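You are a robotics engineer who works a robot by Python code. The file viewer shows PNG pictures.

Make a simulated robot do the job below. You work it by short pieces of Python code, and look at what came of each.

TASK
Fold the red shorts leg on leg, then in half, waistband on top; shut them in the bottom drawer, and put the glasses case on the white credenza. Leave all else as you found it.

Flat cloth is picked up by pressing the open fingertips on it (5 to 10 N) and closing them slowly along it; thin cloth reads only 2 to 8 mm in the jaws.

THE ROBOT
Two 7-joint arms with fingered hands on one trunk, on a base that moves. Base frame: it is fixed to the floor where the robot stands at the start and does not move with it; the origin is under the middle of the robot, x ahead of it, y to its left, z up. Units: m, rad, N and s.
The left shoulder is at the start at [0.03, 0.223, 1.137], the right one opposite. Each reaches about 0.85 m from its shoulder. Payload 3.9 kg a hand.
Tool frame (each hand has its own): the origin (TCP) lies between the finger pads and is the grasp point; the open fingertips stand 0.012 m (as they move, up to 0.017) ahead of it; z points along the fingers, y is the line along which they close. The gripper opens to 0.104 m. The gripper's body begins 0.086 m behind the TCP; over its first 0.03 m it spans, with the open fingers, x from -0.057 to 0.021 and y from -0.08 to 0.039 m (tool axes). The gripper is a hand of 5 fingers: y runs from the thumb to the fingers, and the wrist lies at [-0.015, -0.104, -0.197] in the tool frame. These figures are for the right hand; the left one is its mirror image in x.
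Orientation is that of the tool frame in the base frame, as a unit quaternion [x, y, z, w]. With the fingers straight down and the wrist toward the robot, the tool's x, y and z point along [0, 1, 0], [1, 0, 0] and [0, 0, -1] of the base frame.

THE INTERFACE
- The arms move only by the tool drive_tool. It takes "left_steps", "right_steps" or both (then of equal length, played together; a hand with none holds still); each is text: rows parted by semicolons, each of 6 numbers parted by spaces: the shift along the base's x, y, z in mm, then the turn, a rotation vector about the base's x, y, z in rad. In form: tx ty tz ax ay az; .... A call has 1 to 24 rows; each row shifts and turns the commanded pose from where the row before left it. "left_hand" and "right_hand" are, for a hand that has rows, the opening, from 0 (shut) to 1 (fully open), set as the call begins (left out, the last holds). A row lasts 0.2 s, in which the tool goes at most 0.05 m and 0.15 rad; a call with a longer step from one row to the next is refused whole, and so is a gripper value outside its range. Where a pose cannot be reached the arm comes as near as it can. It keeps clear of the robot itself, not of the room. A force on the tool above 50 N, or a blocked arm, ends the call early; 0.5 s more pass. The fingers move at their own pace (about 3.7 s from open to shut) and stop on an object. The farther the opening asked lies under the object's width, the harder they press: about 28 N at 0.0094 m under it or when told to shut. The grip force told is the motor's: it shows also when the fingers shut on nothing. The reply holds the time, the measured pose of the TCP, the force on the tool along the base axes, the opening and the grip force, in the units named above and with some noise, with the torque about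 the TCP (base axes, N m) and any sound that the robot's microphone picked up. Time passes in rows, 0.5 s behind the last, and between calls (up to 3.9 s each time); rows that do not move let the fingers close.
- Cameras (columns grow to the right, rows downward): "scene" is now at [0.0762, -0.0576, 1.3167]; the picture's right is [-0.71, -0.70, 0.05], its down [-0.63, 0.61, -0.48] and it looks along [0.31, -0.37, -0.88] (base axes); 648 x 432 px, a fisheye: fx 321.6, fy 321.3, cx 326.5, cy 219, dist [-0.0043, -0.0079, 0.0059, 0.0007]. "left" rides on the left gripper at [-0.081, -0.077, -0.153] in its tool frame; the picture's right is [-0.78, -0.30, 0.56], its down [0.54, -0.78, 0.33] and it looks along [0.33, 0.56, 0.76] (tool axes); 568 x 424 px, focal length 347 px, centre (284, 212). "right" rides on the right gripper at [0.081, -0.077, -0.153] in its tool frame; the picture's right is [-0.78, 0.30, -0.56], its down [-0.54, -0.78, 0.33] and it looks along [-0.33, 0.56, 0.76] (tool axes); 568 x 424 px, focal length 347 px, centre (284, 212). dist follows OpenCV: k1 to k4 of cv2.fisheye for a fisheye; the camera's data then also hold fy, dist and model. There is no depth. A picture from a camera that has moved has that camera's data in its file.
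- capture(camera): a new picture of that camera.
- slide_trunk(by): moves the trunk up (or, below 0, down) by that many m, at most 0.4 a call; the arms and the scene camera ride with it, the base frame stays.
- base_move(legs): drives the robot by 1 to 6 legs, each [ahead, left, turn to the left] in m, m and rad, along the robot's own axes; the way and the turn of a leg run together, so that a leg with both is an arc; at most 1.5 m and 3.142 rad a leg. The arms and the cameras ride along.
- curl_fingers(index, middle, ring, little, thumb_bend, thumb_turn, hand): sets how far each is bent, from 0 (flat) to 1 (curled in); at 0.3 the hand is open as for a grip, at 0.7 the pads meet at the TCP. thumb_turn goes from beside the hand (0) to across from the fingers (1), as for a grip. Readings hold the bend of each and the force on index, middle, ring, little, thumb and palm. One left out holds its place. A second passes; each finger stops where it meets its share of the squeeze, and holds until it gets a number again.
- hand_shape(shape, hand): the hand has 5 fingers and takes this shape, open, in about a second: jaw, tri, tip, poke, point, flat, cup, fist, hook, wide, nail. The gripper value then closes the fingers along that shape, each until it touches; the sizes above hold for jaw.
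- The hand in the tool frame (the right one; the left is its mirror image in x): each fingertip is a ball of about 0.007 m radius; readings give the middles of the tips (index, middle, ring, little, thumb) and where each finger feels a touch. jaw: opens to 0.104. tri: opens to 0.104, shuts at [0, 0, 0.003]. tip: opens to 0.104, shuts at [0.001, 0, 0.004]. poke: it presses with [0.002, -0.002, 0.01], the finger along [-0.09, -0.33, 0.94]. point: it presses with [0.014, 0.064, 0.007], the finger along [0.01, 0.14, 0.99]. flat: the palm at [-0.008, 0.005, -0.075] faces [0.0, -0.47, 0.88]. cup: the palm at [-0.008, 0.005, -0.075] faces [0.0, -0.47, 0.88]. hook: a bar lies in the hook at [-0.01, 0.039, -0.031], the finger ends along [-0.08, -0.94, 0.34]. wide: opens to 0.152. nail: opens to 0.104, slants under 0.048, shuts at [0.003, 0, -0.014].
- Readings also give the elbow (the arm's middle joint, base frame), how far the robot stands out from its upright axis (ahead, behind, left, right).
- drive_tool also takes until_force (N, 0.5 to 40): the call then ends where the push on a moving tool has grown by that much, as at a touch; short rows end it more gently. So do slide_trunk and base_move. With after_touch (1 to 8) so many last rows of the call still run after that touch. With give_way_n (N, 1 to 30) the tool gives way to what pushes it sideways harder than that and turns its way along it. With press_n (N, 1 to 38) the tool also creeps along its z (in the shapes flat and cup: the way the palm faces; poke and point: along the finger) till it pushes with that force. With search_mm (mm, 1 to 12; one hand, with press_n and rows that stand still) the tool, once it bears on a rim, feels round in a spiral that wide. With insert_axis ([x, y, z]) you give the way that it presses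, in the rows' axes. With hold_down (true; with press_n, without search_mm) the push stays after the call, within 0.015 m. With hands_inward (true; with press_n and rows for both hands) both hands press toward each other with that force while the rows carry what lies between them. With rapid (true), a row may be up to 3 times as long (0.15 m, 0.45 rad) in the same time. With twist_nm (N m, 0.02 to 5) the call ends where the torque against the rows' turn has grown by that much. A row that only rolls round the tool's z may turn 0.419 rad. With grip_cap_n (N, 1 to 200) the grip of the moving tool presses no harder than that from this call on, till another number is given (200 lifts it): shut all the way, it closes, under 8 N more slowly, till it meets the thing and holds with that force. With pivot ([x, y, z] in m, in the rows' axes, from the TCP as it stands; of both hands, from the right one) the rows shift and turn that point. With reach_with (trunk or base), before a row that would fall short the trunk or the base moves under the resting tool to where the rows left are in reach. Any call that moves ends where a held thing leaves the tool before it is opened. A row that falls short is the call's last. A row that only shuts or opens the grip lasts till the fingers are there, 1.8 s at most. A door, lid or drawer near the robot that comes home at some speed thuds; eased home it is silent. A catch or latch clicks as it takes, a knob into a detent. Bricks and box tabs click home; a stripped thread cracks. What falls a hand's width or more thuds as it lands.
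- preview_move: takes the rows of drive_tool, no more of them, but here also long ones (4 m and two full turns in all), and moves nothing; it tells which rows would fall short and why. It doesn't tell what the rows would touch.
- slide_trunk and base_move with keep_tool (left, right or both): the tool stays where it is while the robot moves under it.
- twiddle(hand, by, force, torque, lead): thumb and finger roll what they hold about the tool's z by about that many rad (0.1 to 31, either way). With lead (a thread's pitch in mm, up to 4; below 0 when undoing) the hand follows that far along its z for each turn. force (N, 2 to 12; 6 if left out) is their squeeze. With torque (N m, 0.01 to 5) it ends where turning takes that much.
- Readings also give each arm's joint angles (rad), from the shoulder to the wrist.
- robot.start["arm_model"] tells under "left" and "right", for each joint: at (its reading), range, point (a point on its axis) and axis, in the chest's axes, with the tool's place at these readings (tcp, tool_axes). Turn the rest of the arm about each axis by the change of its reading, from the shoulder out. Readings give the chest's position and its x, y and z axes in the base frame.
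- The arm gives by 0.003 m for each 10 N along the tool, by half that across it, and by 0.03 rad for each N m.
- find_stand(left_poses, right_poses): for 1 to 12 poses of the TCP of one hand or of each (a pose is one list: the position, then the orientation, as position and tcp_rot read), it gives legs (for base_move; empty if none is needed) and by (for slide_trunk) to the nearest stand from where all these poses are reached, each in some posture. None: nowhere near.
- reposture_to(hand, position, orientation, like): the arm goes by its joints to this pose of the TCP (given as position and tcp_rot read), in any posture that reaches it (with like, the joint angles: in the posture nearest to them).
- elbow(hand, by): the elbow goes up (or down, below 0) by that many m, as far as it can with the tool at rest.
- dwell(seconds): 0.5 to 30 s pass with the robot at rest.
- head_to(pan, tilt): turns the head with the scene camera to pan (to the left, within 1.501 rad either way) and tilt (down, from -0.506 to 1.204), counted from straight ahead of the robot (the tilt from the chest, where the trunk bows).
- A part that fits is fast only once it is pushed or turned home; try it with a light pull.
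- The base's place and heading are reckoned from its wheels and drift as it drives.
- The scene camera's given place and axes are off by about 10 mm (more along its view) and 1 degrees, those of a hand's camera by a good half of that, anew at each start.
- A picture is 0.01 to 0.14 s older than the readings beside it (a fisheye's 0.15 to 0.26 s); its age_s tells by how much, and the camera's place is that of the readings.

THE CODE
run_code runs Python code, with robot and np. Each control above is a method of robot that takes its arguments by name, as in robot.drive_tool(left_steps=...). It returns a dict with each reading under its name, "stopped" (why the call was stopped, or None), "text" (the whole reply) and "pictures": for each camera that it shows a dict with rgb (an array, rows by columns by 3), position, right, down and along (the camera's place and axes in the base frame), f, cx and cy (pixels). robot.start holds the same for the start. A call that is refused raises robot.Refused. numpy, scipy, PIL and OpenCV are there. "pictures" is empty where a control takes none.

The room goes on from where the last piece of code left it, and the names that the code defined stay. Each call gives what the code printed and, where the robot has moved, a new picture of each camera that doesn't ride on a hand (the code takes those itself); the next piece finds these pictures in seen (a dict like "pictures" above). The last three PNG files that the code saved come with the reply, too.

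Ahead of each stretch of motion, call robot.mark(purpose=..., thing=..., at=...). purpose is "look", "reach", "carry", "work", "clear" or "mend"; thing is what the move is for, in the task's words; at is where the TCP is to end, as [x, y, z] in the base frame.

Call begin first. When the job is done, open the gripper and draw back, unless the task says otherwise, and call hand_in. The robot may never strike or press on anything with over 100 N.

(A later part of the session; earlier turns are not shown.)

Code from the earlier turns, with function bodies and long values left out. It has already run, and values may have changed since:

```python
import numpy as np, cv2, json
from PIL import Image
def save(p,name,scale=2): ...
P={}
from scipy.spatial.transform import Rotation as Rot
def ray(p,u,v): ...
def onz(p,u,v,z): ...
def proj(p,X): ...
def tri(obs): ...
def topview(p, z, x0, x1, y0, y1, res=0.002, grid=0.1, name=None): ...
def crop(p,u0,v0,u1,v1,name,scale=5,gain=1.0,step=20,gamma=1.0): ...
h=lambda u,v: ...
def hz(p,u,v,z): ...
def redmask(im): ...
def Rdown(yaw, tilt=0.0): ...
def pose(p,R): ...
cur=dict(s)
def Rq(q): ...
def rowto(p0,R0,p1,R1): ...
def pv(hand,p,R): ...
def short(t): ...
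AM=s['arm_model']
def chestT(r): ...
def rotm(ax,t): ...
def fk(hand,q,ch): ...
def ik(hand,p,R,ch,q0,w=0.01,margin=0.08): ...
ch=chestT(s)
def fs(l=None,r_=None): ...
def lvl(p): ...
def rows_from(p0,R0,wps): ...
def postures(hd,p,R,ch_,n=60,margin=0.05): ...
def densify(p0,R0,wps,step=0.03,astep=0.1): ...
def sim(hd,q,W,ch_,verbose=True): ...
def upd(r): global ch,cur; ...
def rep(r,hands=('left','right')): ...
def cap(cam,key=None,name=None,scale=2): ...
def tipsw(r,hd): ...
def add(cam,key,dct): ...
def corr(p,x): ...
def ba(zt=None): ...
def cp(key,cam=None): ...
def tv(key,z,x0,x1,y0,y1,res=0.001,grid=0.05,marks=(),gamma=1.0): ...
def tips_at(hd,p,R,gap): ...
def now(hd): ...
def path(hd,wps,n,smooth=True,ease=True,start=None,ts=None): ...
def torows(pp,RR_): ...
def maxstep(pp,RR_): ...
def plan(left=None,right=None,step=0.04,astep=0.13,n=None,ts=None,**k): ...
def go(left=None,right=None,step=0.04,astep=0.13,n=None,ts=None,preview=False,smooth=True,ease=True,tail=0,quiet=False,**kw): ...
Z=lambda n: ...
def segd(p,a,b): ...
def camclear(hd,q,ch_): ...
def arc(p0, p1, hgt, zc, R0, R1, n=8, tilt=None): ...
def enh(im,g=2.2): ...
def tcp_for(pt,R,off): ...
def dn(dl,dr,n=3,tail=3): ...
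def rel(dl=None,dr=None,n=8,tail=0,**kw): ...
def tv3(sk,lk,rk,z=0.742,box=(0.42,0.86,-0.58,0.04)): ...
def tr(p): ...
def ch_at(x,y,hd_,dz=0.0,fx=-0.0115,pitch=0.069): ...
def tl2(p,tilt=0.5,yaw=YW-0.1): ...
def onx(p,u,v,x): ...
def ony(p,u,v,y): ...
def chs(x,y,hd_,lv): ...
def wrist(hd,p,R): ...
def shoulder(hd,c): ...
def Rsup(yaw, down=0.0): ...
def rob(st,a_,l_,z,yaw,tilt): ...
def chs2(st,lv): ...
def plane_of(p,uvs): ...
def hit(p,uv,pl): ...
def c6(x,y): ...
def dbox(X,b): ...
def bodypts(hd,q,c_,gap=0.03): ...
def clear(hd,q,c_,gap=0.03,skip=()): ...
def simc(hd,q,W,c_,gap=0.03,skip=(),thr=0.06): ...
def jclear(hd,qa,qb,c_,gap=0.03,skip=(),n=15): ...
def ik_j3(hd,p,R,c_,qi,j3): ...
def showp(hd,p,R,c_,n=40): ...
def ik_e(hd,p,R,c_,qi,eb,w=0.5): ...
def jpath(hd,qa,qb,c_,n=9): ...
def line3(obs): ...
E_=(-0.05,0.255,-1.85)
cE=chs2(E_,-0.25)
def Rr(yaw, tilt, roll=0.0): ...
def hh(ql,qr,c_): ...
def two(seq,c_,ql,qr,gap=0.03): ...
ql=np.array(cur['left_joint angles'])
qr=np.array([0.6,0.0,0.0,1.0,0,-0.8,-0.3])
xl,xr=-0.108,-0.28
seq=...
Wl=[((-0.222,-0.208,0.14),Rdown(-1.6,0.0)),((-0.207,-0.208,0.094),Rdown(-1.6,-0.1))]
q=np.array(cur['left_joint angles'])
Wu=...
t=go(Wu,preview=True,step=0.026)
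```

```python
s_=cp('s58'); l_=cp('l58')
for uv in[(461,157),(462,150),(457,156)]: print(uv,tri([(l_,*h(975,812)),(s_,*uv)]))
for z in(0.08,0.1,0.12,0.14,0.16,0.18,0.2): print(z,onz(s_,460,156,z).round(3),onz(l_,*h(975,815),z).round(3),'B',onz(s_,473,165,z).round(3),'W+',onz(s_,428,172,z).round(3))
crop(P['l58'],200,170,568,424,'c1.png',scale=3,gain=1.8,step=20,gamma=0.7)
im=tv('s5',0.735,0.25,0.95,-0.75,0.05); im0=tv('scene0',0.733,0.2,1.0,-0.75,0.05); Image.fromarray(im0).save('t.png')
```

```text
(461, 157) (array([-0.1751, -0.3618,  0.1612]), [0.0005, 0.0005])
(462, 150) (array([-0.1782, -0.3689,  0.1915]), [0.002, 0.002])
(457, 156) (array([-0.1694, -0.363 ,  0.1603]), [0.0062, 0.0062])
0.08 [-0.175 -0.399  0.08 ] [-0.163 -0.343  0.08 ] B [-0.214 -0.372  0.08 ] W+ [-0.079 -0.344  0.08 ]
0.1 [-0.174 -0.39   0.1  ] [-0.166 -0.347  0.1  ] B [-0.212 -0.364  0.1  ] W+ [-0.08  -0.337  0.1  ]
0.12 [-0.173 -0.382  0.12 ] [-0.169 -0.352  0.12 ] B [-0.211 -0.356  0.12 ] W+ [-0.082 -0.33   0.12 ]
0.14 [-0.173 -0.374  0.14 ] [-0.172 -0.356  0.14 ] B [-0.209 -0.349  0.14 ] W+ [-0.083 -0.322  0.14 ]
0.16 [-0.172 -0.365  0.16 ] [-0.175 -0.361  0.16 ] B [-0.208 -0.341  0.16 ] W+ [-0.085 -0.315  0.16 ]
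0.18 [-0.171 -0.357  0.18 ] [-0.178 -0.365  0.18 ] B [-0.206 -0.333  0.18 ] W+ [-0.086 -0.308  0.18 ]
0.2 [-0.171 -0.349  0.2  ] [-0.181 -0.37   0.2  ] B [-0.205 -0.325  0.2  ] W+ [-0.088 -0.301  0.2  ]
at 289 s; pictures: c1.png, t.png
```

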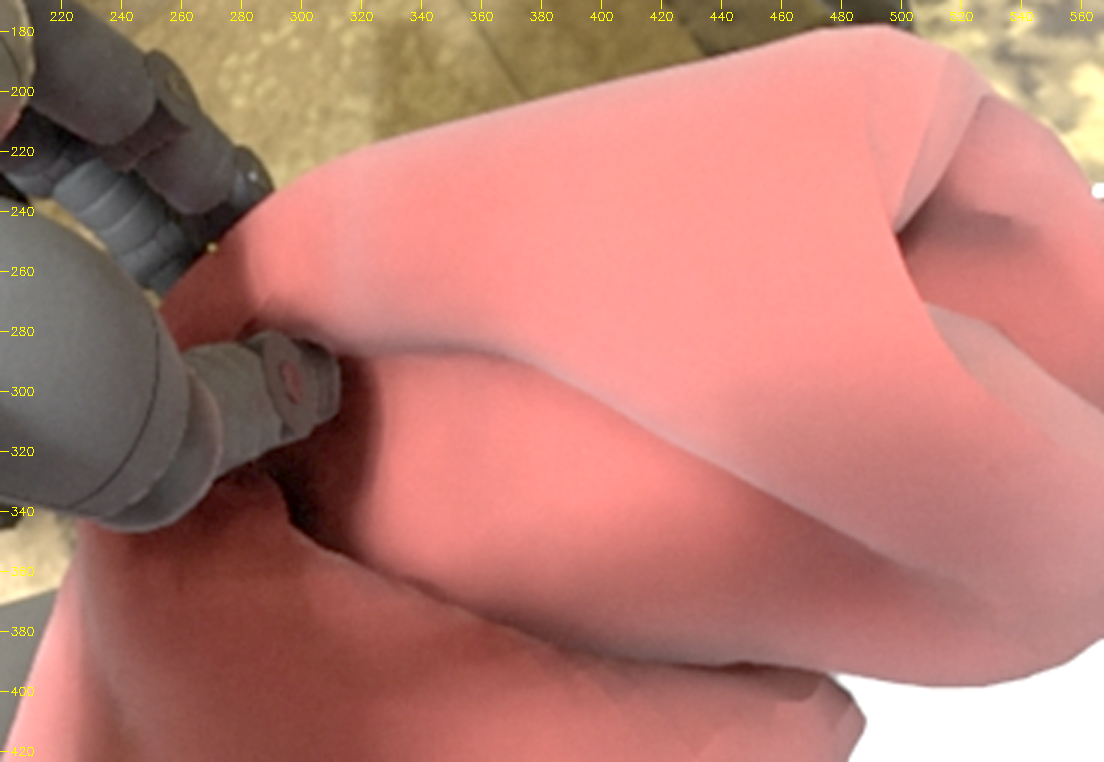

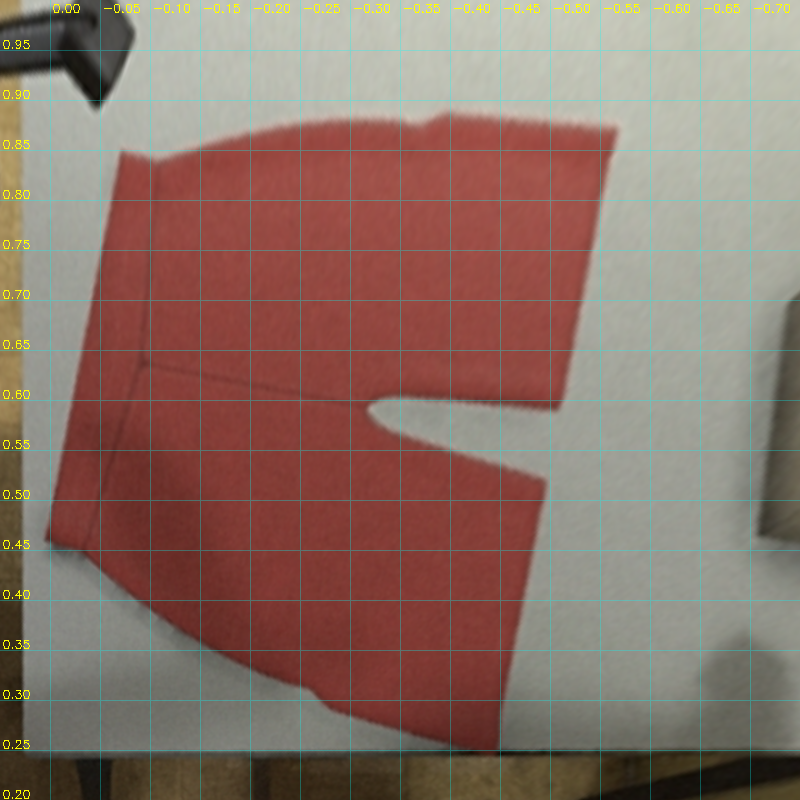

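```python
q=np.array(cur['left_joint angles'])
Wv=[((-0.143,-0.44,0.278),Rdown(-1.62,-0.12)),((-0.19,-0.422,0.276),Rdown(-1.75,-0.05)),((-0.265,-0.418,0.274),Rdown(-2.0,-0.05))]
simc('left',q,Wv,ch,gap=0.005); t=go(Wv,preview=True,step=0.013,astep=0.08)
if 'every row is in reach' in t: r=go(Wv,step=0.013,astep=0.08)
cap('left','l59','l59.png');cap('scene','s59'); crop(P['s59'],400,75,560,215,'c1.png',scale=7,gain=2.0,gamma=0.8,step=10)
```

```text
[-0.143 -0.44   0.278] [ 0.9   0.34 -0.46  1.21  0.04 -1.08  0.91] err 0.0 elb [ 0.09 -0.15  0.54] {'dfar': (0.024, 'hand')}
    [-0.19  -0.422  0.276] [ 0.9   0.28 -0.53  1.21 -0.04 -1.01  0.9 ] err 0.0 elb [ 0.07 -0.15  0.54] {'dfar': (0.021, 'hand')}
    [-0.265 -0.418  0.274] [ 1.04  0.19 -0.63  1.01  0.06 -0.88  0.7 ] err 0.0 elb [ 0.02 -0.16  0.55] {'cab': (0.057, 'cam'), 'h2': (0.019, 'cam'), 'dfar': (0.019, 'hand')}
20 rows: ['every row is in reach']
t 293.7 stopped None {"left joints allow a turn about the tool's z of": [1.222, -1.047], 'stops so far': '2, the hardest at 69 N'}
left p [-0.2646, -0.419, 0.2736] q [0.978, -0.208, 0.006, -0.024] F [0.7, 1.3, -1.0] gap 0.0015 grip 14.3 ff [0.0, 0.0, 0.1, 0.0, 0.0, 0.0]
     j [1.037, 0.19, -0.627, 1.018, 0.056, -0.881, 0.714] elbow [0.023, -0.163, 0.555]
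base [-0.0417, 0.2549, -2.119] chest [-0.1035, 0.1554, 0.8489] trunk [-0.003, 0.388] out [0.74, 0.47, 0.35, 0.37]
at 294 s; pictures: scene, l59.png, c1.png
```

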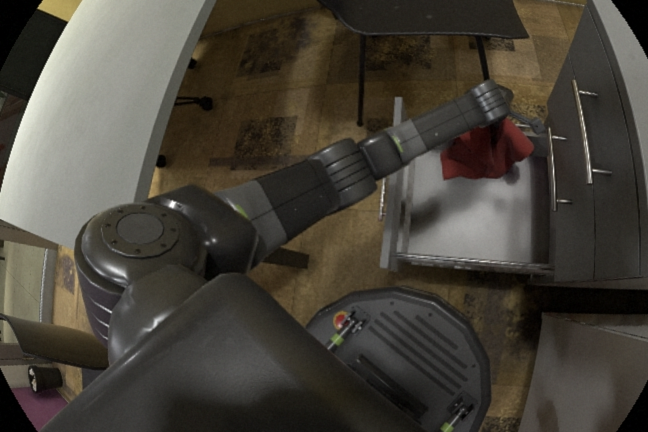

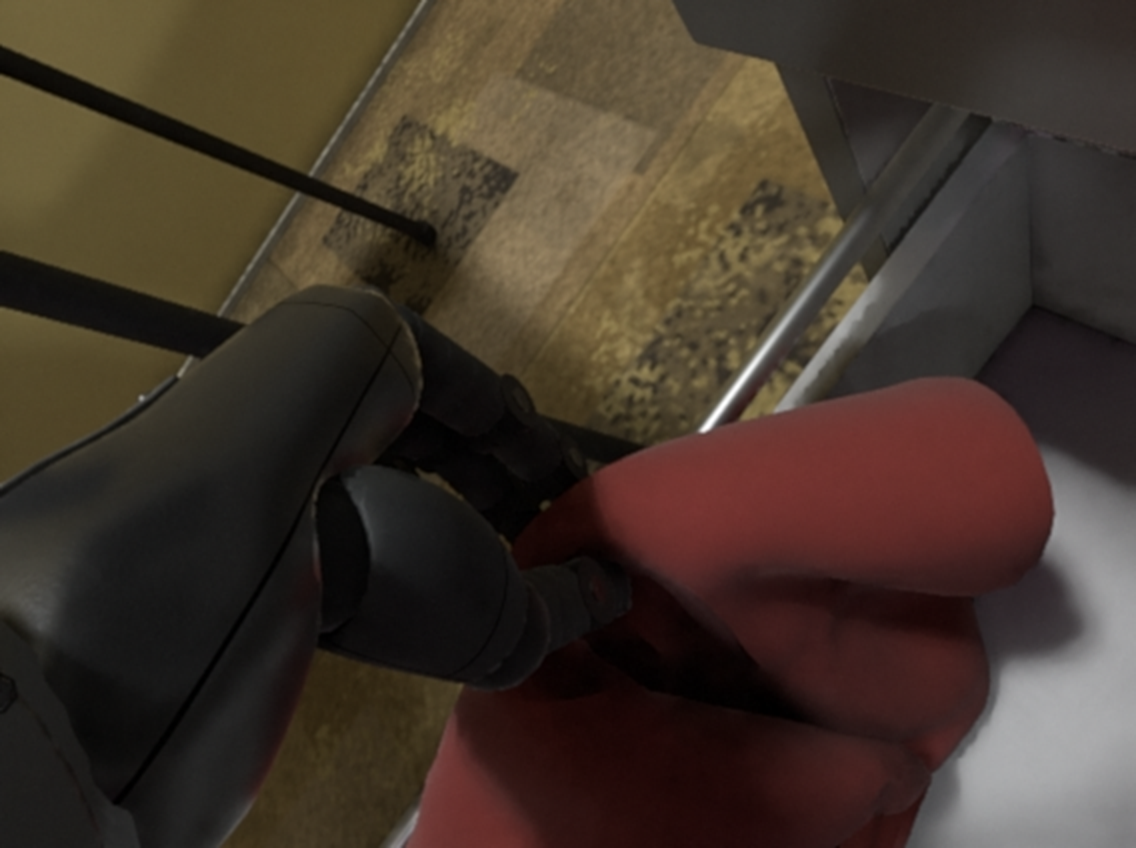

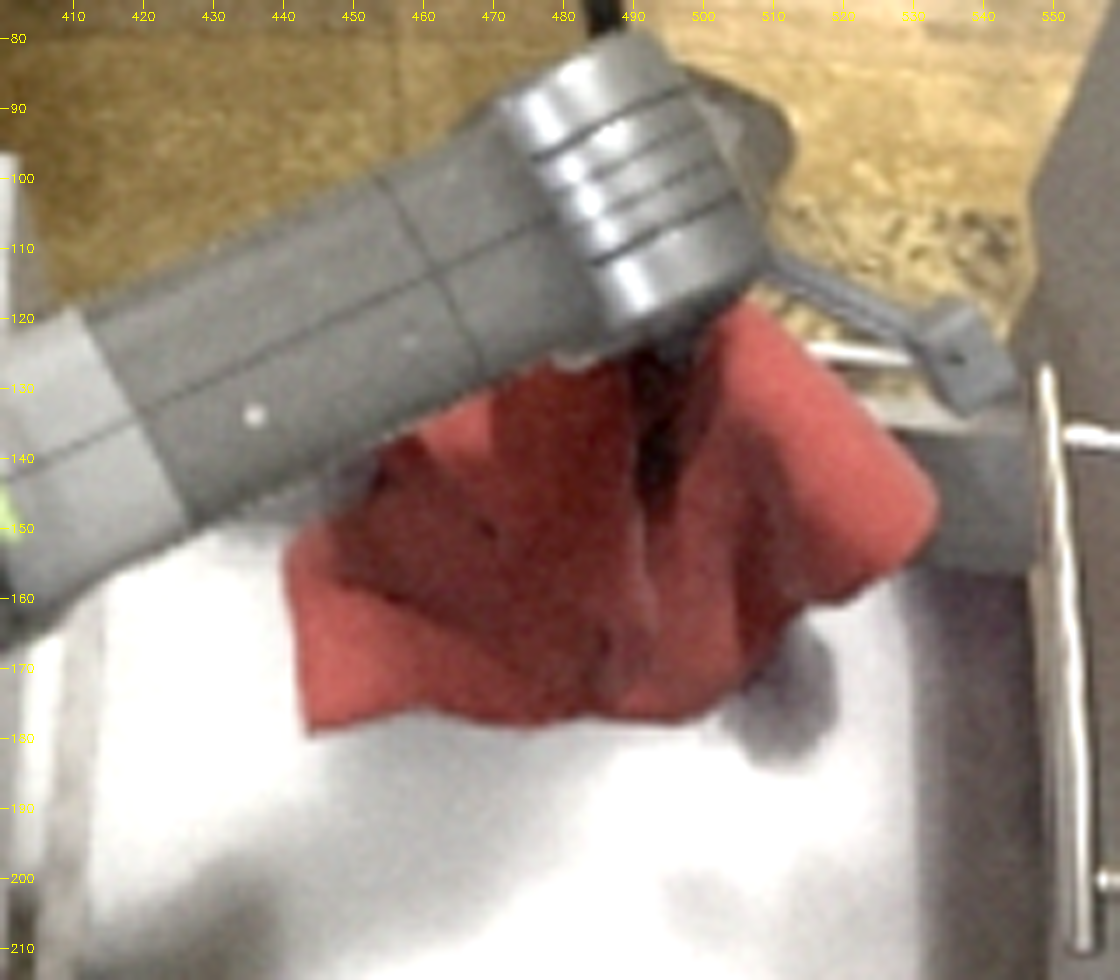

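```python
s_=cp('s59'); l_=cp('l59')
for uv in[(493,171),(493,165),(490,174),(487,175)]: print(uv,tri([(l_,*h(930,775)),(s_,*uv)]))
print('A',onz(s_,443.5,179,0.075).round(3),onz(s_,440,153,0.075).round(3))
crop(P['l59'],200,250,530,424,'c1.png',scale=4,gain=2.2,step=20,gamma=0.8)
acc=np.mean([np.asarray(cap('scene')['rgb']).astype(np.float32) for i in range(8)],0)
pp=dict(P['s59']); pp['rgb']=acc; crop(pp,432,112,542,190,'c2.png',scale=11,gain=2.8,gamma=0.9,step=10)
```

```text
(493, 171) (array([-0.2635, -0.329 ,  0.1538]), [0.0006, 0.0006])
(493, 165) (array([-0.2638, -0.3316,  0.1812]), [0.0048, 0.0048])
(490, 174) (array([-0.2587, -0.3299,  0.1257]), [0.0004, 0.0004])
(487, 175) (array([-0.2539, -0.3319,  0.1063]), [0.0016, 0.0016])
A [-0.126 -0.325  0.075] [-0.113 -0.407  0.075]
at 294 s; pictures: c1.png, c2.png
```

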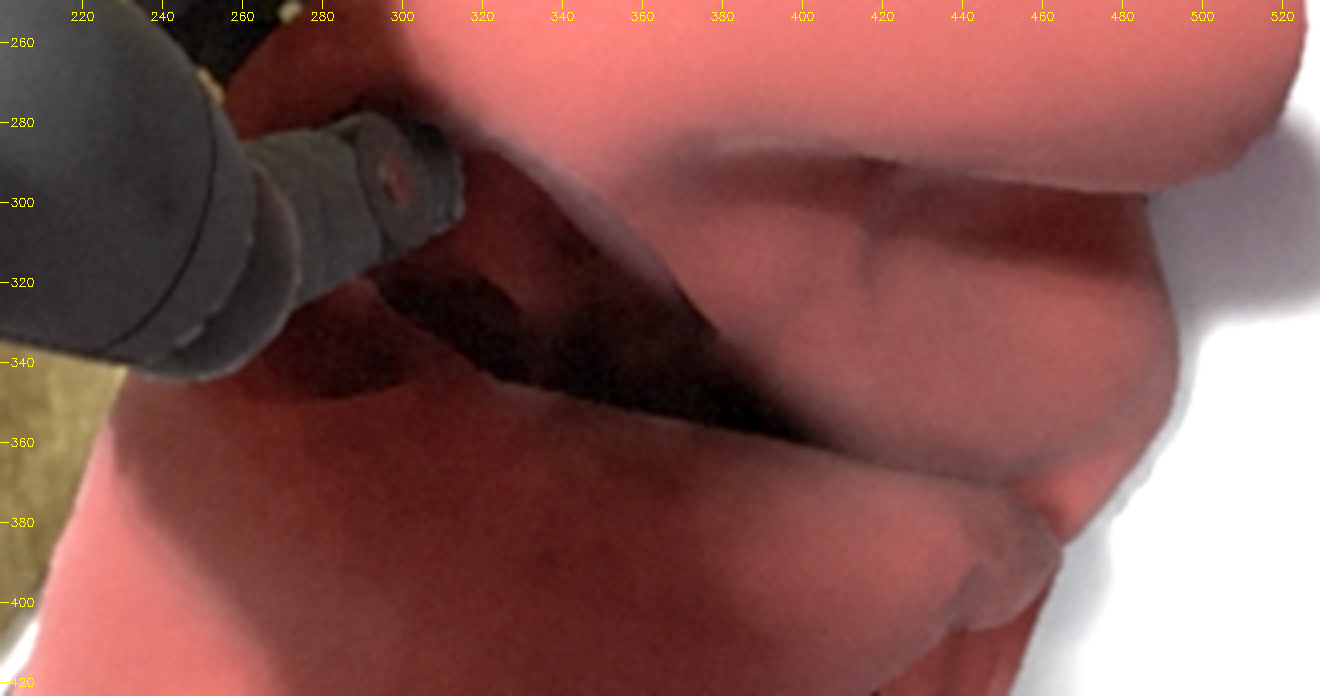

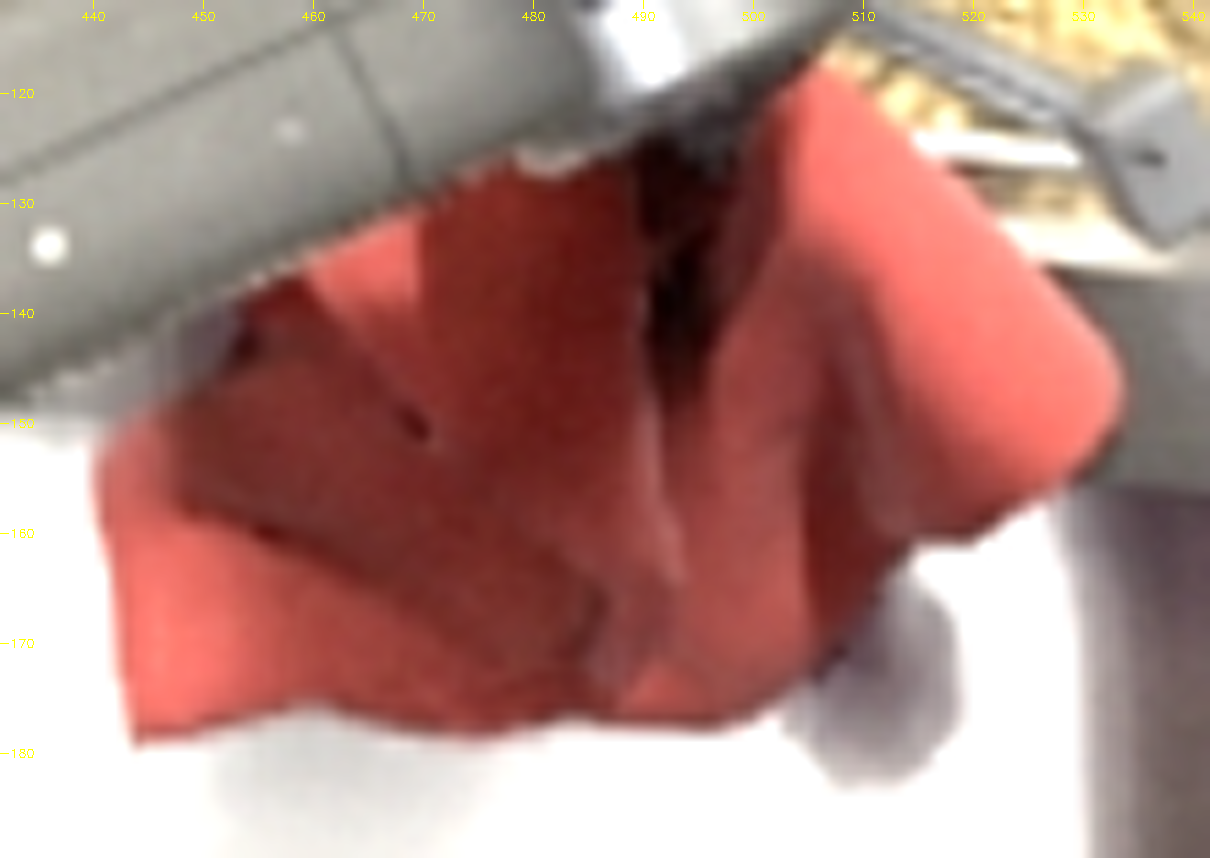

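```python
def avg(cam,key,n=6):
    ps=[cap(cam) for i in range(n)]; p=dict(ps[-1]); p['rgb']=np.mean([np.asarray(x['rgb']).astype(np.float32) for x in ps],0).astype(np.uint8); P[key]=p; return p
q=np.array(cur['left_joint angles'])
Wa=[((-0.24,-0.36,0.272),Rdown(-1.97,0.05)),((-0.197,-0.27,0.245),Rdown(-1.95,0.1)),((-0.187,-0.218,0.195),Rdown(-1.95,0.03))]
Wb=[((-0.23,-0.197,0.16),Rdown(-1.9,-0.08)),((-0.283,-0.182,0.115),Rdown(-1.82,-0.18))]
simc('left',q,Wa+Wb,ch,gap=0.005); t=go(Wa+Wb,preview=True,step=0.03)
r=go(Wa,step=0.018)
avg('left','l60');avg('scene','s60'); crop(P['s60'],400,130,560,280,'c1.png',scale=6,gain=2.0,gamma=0.8,step=10); crop(P['l60'],150,60,568,424,'c2.png',scale=2.5,gain=2.0,gamma=0.7)
```

```text
[-0.24  -0.36   0.272] [ 0.8   0.24 -0.63  1.34 -0.17 -0.93  0.89] err 0.0 elb [ 0.08 -0.11  0.52] {'h2': (0.027, 'cam'), 'dfar': (0.02, 'hand')}
    [-0.197 -0.27   0.245] [ 0.52  0.27 -0.64  1.54 -0.44 -0.91  1.07] err 0.0 elb [ 0.13 -0.04  0.51] {'h2': (0.052, 'cam')}
    [-0.187 -0.218  0.195] [ 0.45  0.22 -0.66  1.43 -0.52 -0.85  1.15] err 0.0 elb [ 0.13 -0.01  0.51] {'dnear': (0.057, 'hand')}
    [-0.23  -0.197  0.16 ] [ 0.56  0.06 -0.67  1.18 -0.5  -0.86  1.17] err 0.0 elb [ 0.06 -0.02  0.5 ] {'dnear': (0.041, 'hand')}
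    [-0.283 -0.182  0.115] [ 0.78 -0.17 -0.65  0.65 -0.55 -0.75  1.34] err 0.0 elb [-0.03 -0.04  0.52] {'cab': (0.017, 'cam'), 'dnear': (0.021, 'cam')}
17 rows: ['every row is in reach']
t 297.9 stopped None {"left joints allow a turn about the tool's z of": [6.109, -1.047], 'stops so far': '2, the hardest at 69 N'}
left p [-0.1871, -0.2175, 0.195] q [0.981, -0.192, -0.005, 0.015] F [0.2, -0.3, -1.0] gap 0.0012 grip 14.5 ff [0.1, 0.0, 0.0, 0.0, 0.0, 0.0]
     j [0.461, 0.241, -0.684, 1.438, -0.504, -0.846, 1.169] elbow [0.129, -0.019, 0.508]
base [-0.0417, 0.2549, -2.119] chest [-0.103, 0.1562, 0.849] trunk [-0.003, 0.388] out [0.52, 0.47, 0.36, 0.37]
at 298 s; pictures: scene, c1.png, c2.png
```

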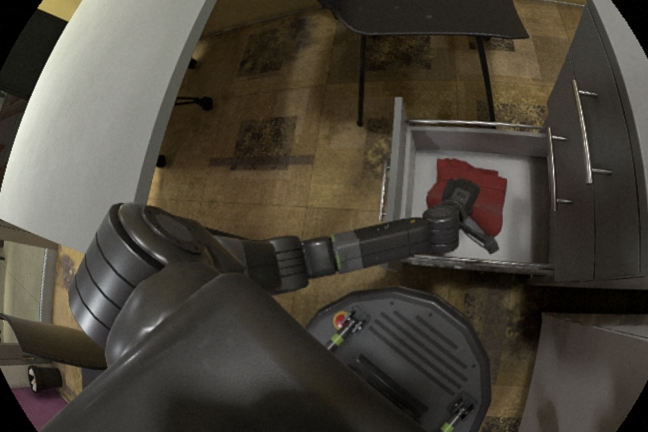

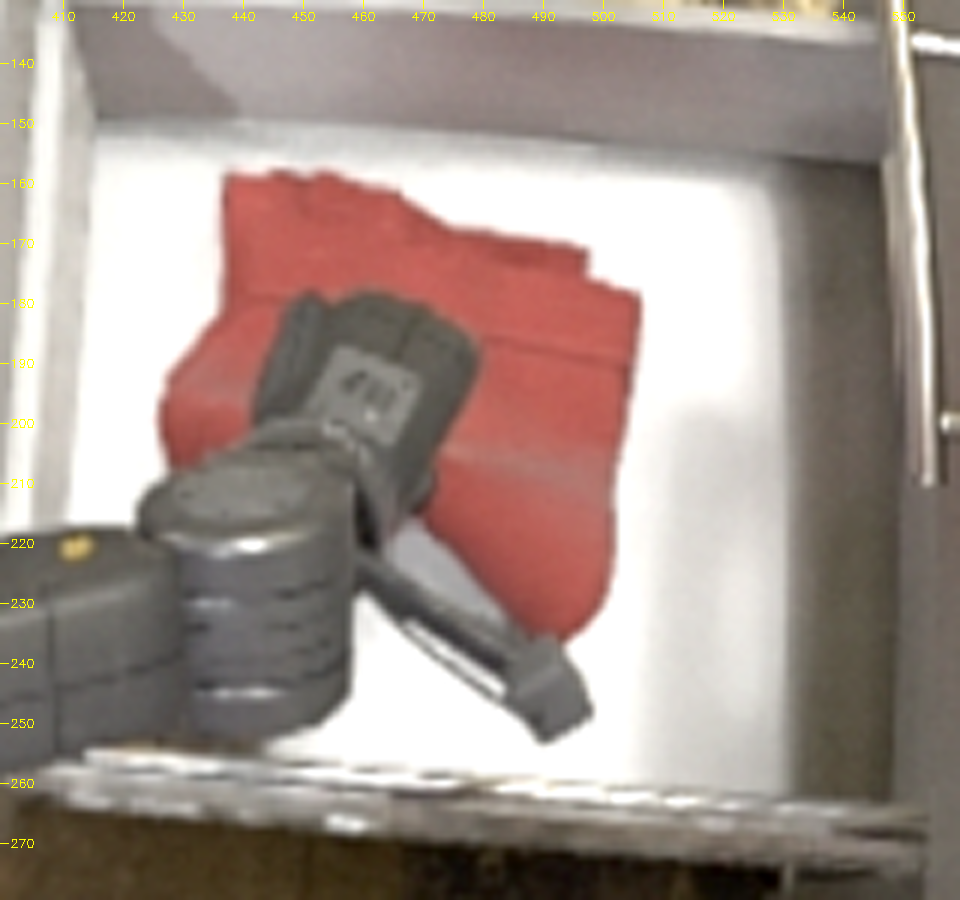

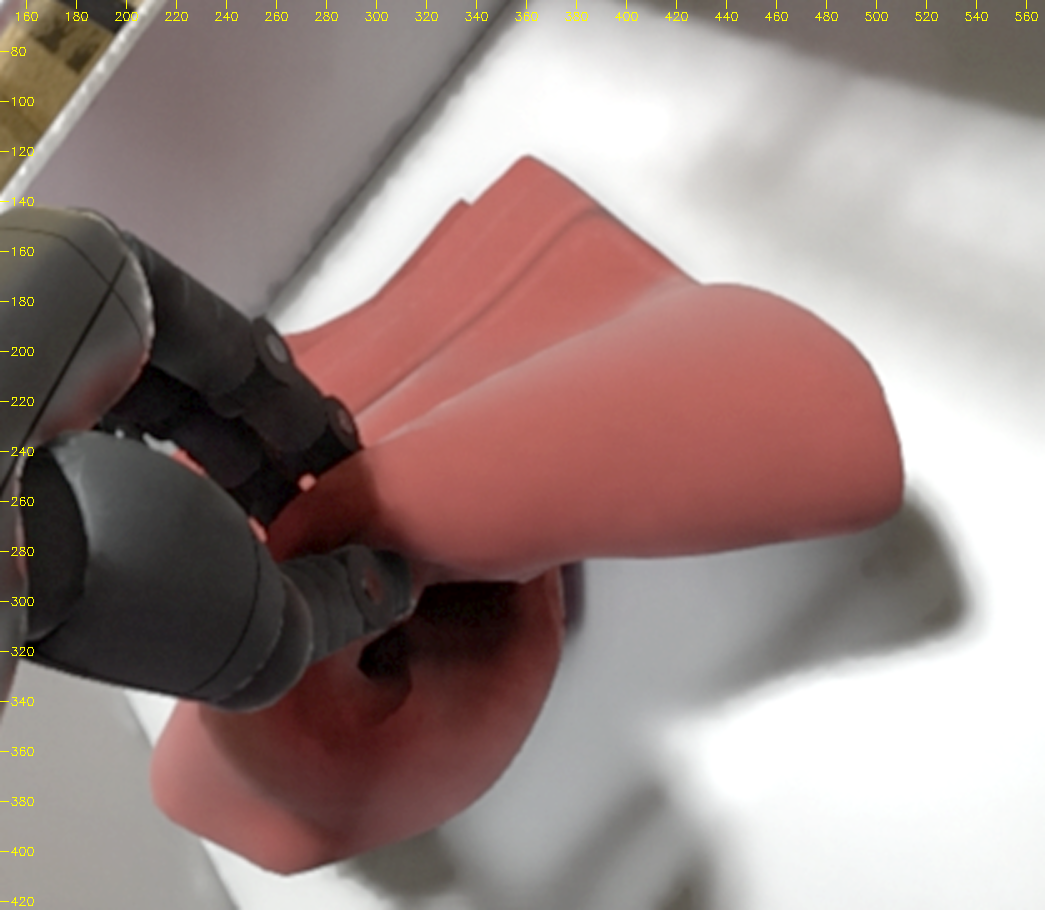

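```python
l_=cp('l60')
for z in(0.075,0.1,0.12): print(z,[onz(l_,*uv,z).round(3) for uv in[(265,408),(212,375),(340,375),(375,310)]])
Wb=[((-0.225,-0.197,0.165),Rdown(-1.88,-0.06)),((-0.283,-0.182,0.122),Rdown(-1.8,-0.17))]
r=go(Wb,step=0.012,until_force=10)
avg('left','l61');avg('scene','s61'); crop(P['s61'],400,130,560,280,'c1.png',scale=6,gain=2.0,gamma=0.8,step=10); crop(P['l61'],100,0,568,424,'c2.png',scale=2.3,gain=2.0,gamma=0.7)
```

```text
0.075 [array([-0.062, -0.23 ,  0.075]), array([-0.03 , -0.294,  0.075]), array([-0.133, -0.2  ,  0.075]), array([-0.189, -0.212,  0.075])]
0.1 [array([-0.077, -0.219,  0.1  ]), array([-0.048, -0.277,  0.1  ]), array([-0.142, -0.192,  0.1  ]), array([-0.193, -0.203,  0.1  ])]
0.12 [array([-0.09, -0.21,  0.12]), array([-0.063, -0.263,  0.12 ]), array([-0.149, -0.185,  0.12 ]), array([-0.196, -0.195,  0.12 ])]
t 303.6 stopped None {"left joints allow a turn about the tool's z of": [0.873, -0.349], 'stops so far': '2, the hardest at 69 N'}
left p [-0.2831, -0.1815, 0.1224] q [0.99, -0.112, 0.015, -0.084] F [1.3, -0.2, 0.9] gap 0.0012 grip 14.1 ff [0.0, 0.1, 0.0, 0.0, 0.0, 0.0]
     j [0.801, -0.105, -0.846, 0.712, -0.417, -0.833, 1.438] elbow [-0.024, -0.049, 0.521]
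base [-0.0417, 0.2549, -2.119] chest [-0.1036, 0.1564, 0.8492] trunk [-0.003, 0.388] out [0.55, 0.47, 0.28, 0.37]
at 304 s; pictures: scene, c1.png, c2.png
```

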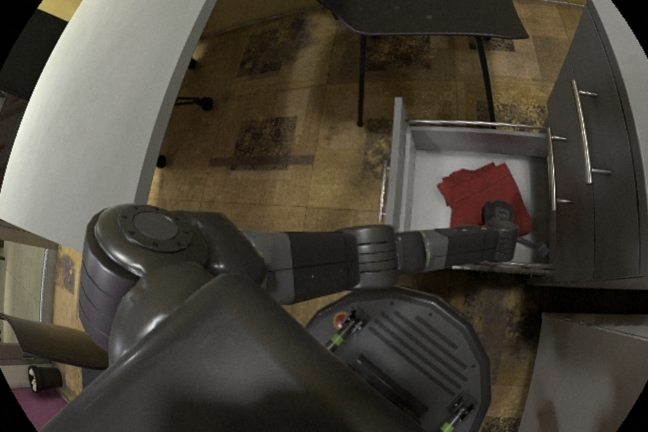

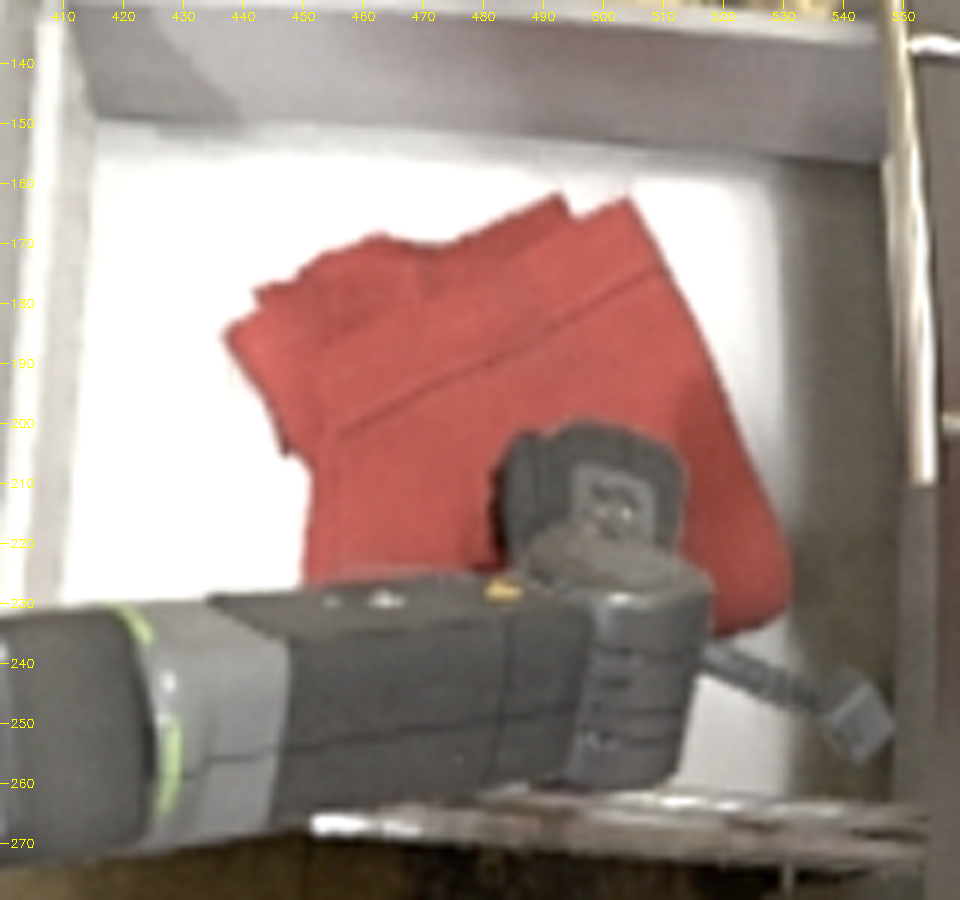

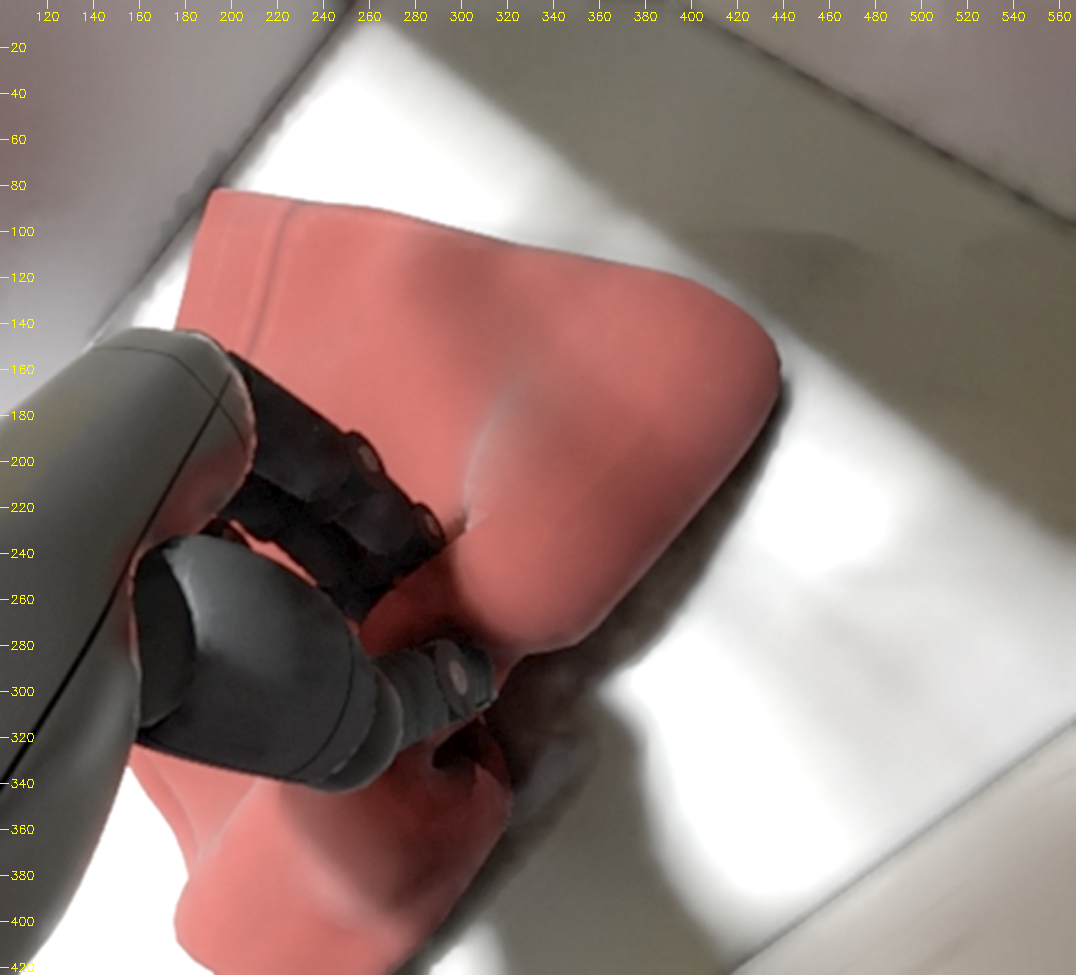

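```python
def tv2(key,z,x0,x1,y0,y1,res=0.0005,lo=10,hi=150,marks=()):
    im=topview(cp(key),z,x0,x1,y0,y1,res=res,grid=0.05).astype(np.float32)
    im=np.clip((im-lo)/(hi-lo),0,1)**0.9*255; im=im.astype(np.uint8)
    for m in marks: cv2.circle(im,(int(round((y1-m[1])/res)),int(round((x1-m[0])/res))),max(2,int(0.007/res)),(0,255,0),1)
    return im
avg('scene','s61',12)
a=np.asarray(P['s61']['rgb']).astype(np.float32)[150:245,428:540,0]
a=np.clip((a-70)/(125-70),0,1)*255
Image.fromarray(cv2.resize(a.astype(np.uint8),None,fx=9,fy=9,interpolation=cv2.INTER_CUBIC)).save('c1.png')
Image.fromarray(np.hstack([tv2('s61',0.085,-0.43,-0.03,-0.45,-0.07,res=0.0006),tv2('l61',0.09,-0.43,-0.03,-0.45,-0.07,res=0.0006)])).save('t.png')
```

```text
at 304 s; pictures: c1.png, t.png
```

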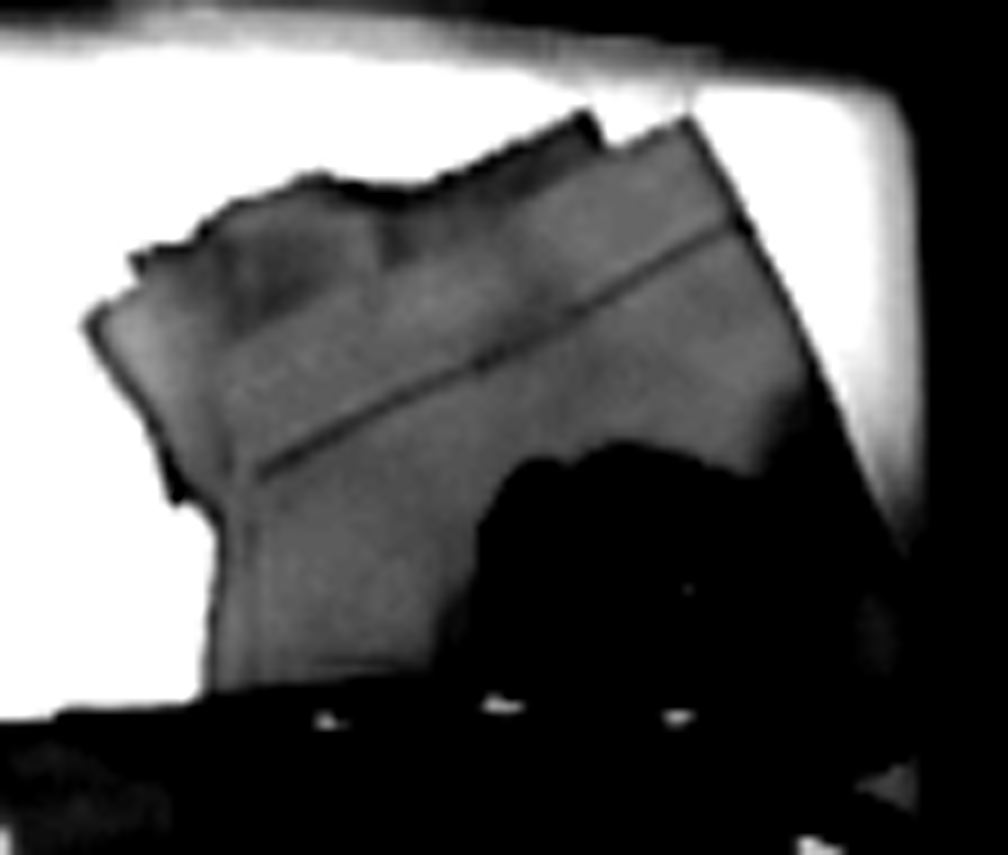

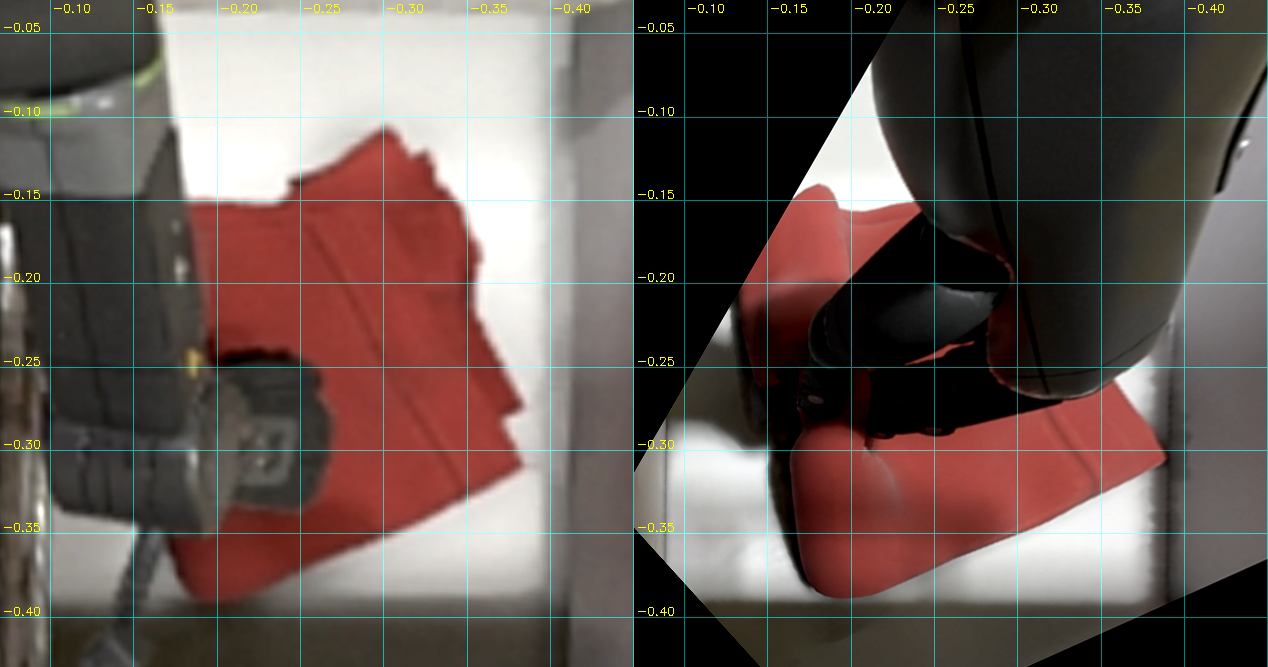

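```python
q=np.array(cur['left_joint angles'])
Wb=[((-0.24,-0.172,0.105),Rdown(-1.55,-0.24))]
simc('left',q,Wb,ch,gap=0.005)
r=go(Wb,step=0.01,astep=0.06,until_force=8)
avg('left','l62');avg('scene','s62'); crop(P['s62'],400,130,560,280,'c1.png',scale=6,gain=2.0,gamma=0.8,step=10); crop(P['l62'],100,0,568,424,'c2.png',scale=2.3,gain=2.0,gamma=0.7)
```

```text
[-0.24  -0.172  0.105] [ 0.74 -0.08 -0.76  0.74 -0.4  -0.89  1.58] err 0.0 elb [-0.01 -0.04  0.51] {'cab': (0.025, 'cam'), 'dnear': (0.018, 'hand')}
t 306.4 stopped None {"left joints allow a turn about the tool's z of": [1.571, -0.524], 'stops so far': '2, the hardest at 69 N'}
left p [-0.2404, -0.1727, 0.106] q [0.993, 0.011, -0.004, -0.118] F [-1.2, -0.4, 3.2] gap 0.0012 grip 13.6 ff [0.0, 0.1, 0.0, 0.0, 0.0, 0.1]
     j [0.796, -0.014, -0.977, 0.757, -0.246, -0.915, 1.686] elbow [0.001, -0.062, 0.517]
base [-0.0417, 0.2549, -2.119] chest [-0.1033, 0.1566, 0.8494] trunk [-0.003, 0.388] out [0.53, 0.47, 0.29, 0.37]
at 306 s; pictures: scene, c1.png, c2.png
```

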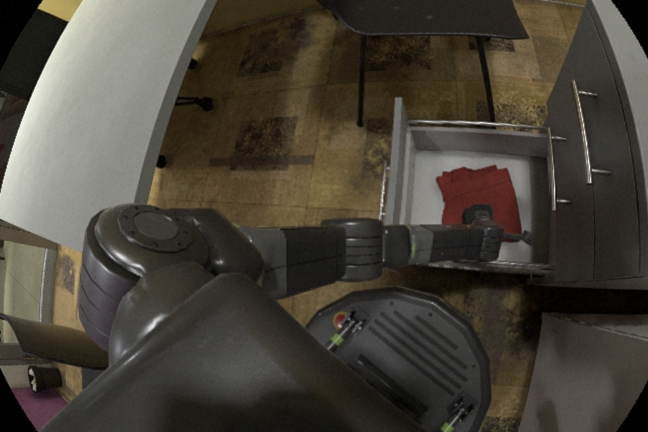

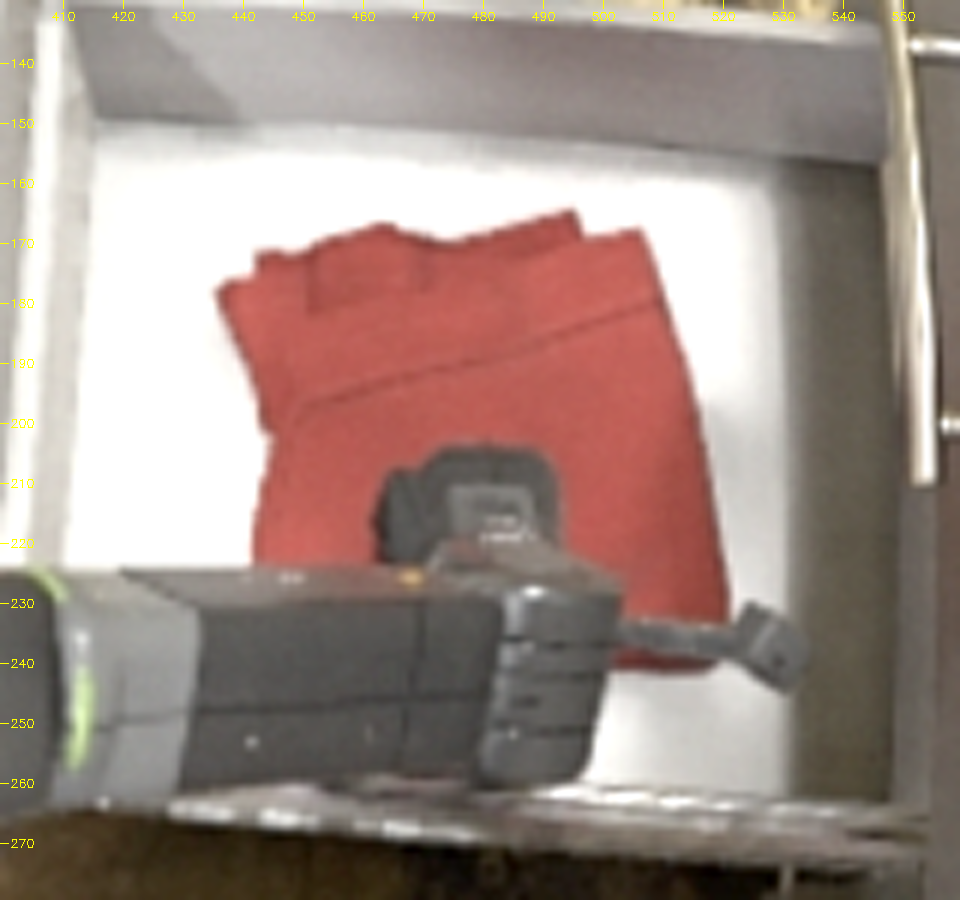

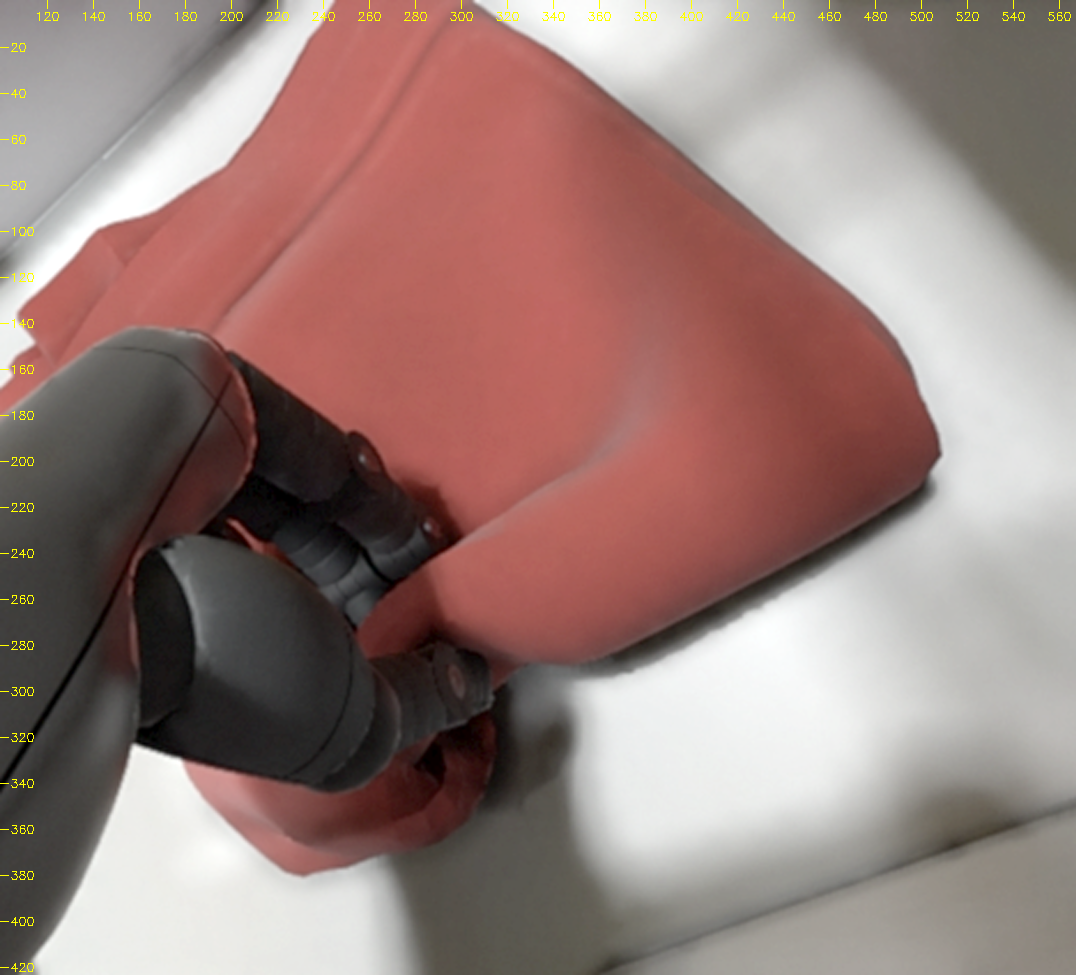

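```python
robot.mark(purpose='clear',thing='folded red shorts',at=[-0.12,-0.27,0.26])
rows=['0 0.5 0.5 0 0 0']*6+['0 1 4 0 0 0','0 1 9 0 0 0','0 0 14 0 0 0','0 -2 18 0 0 0']
r=upd(robot.drive_tool(left_steps='; '.join(rows),left_hand=0.42)); rep(r,['left'])
avg('left','l63',3)
q=np.array(cur['left_joint angles'])
Wb=[((-0.21,-0.2,0.215),Rdown(-1.55,-0.2)),((-0.125,-0.27,0.26),Rdown(-1.5,-0.15))]
simc('left',q,Wb,ch,gap=0.045)
r=go(Wb,step=0.025)
avg('left','l64');avg('scene','s64',10); crop(P['s64'],400,130,560,280,'c1.png',scale=6,gain=2.0,gamma=0.8,step=10); crop(P['l64'],0,0,568,424,'c2.png',scale=2,gain=1.8,gamma=0.75); crop(P['l63'],0,0,568,424,'c3.png',scale=2,gain=1.8,gamma=0.75)
```

```text
t 309.5 stopped None {"left joints allow a turn about the tool's z of": [2.269, -0.873], 'stops so far': '2, the hardest at 69 N'}
left p [-0.2402, -0.1693, 0.154] q [0.993, 0.011, -0.005, -0.118] F [0.6, -0.2, 0.0] gap 0.0443 grip 0.1 ff [0.1, 0.1, 0.1, 0.1, 0.1, 0.1]
     j [0.73, 0.084, -0.949, 1.093, -0.216, -1.121, 1.606] elbow [0.039, -0.061, 0.511]
base [-0.0417, 0.2549, -2.119] chest [-0.1033, 0.1564, 0.8494] trunk [-0.003, 0.388] out [0.52, 0.47, 0.31, 0.37]
    [-0.21  -0.2    0.215] [ 0.7   0.24 -0.92  1.42 -0.17 -1.3   1.52] err 0.0 elb [ 0.09 -0.08  0.51] {'cab': (0.057, 'cam'), 'h2': (0.034, 'cam'), 'dnear': (0.032, 'hand')}
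    [-0.125 -0.27   0.26 ] [ 0.65  0.5  -0.8   1.67 -0.06 -1.33  1.47] err 0.0 elb [ 0.17 -0.11  0.54] {'h2': (0.052, 'cam'), 'dfront': (0.047, 'hand')}
t 311.8 stopped None {"left joints allow a turn about the tool's z of": [1.222, -2.618], 'stops so far': '2, the hardest at 69 N'}
left p [-0.1239, -0.2706, 0.259] q [0.996, 0.035, -0.002, -0.078] F [0.2, 0.1, 0.1] gap 0.0443 grip 0.1 ff [0.0, 0.0, 0.0, 0.1, 0.1, 0.0]
     j [0.654, 0.503, -0.798, 1.667, -0.052, -1.326, 1.471] elbow [0.167, -0.109, 0.54]
base [-0.0417, 0.2549, -2.119] chest [-0.1026, 0.1561, 0.8494] trunk [-0.003, 0.388] out [0.55, 0.47, 0.45, 0.37]
at 312 s; pictures: scene, c1.png, c2.png, c3.png
```

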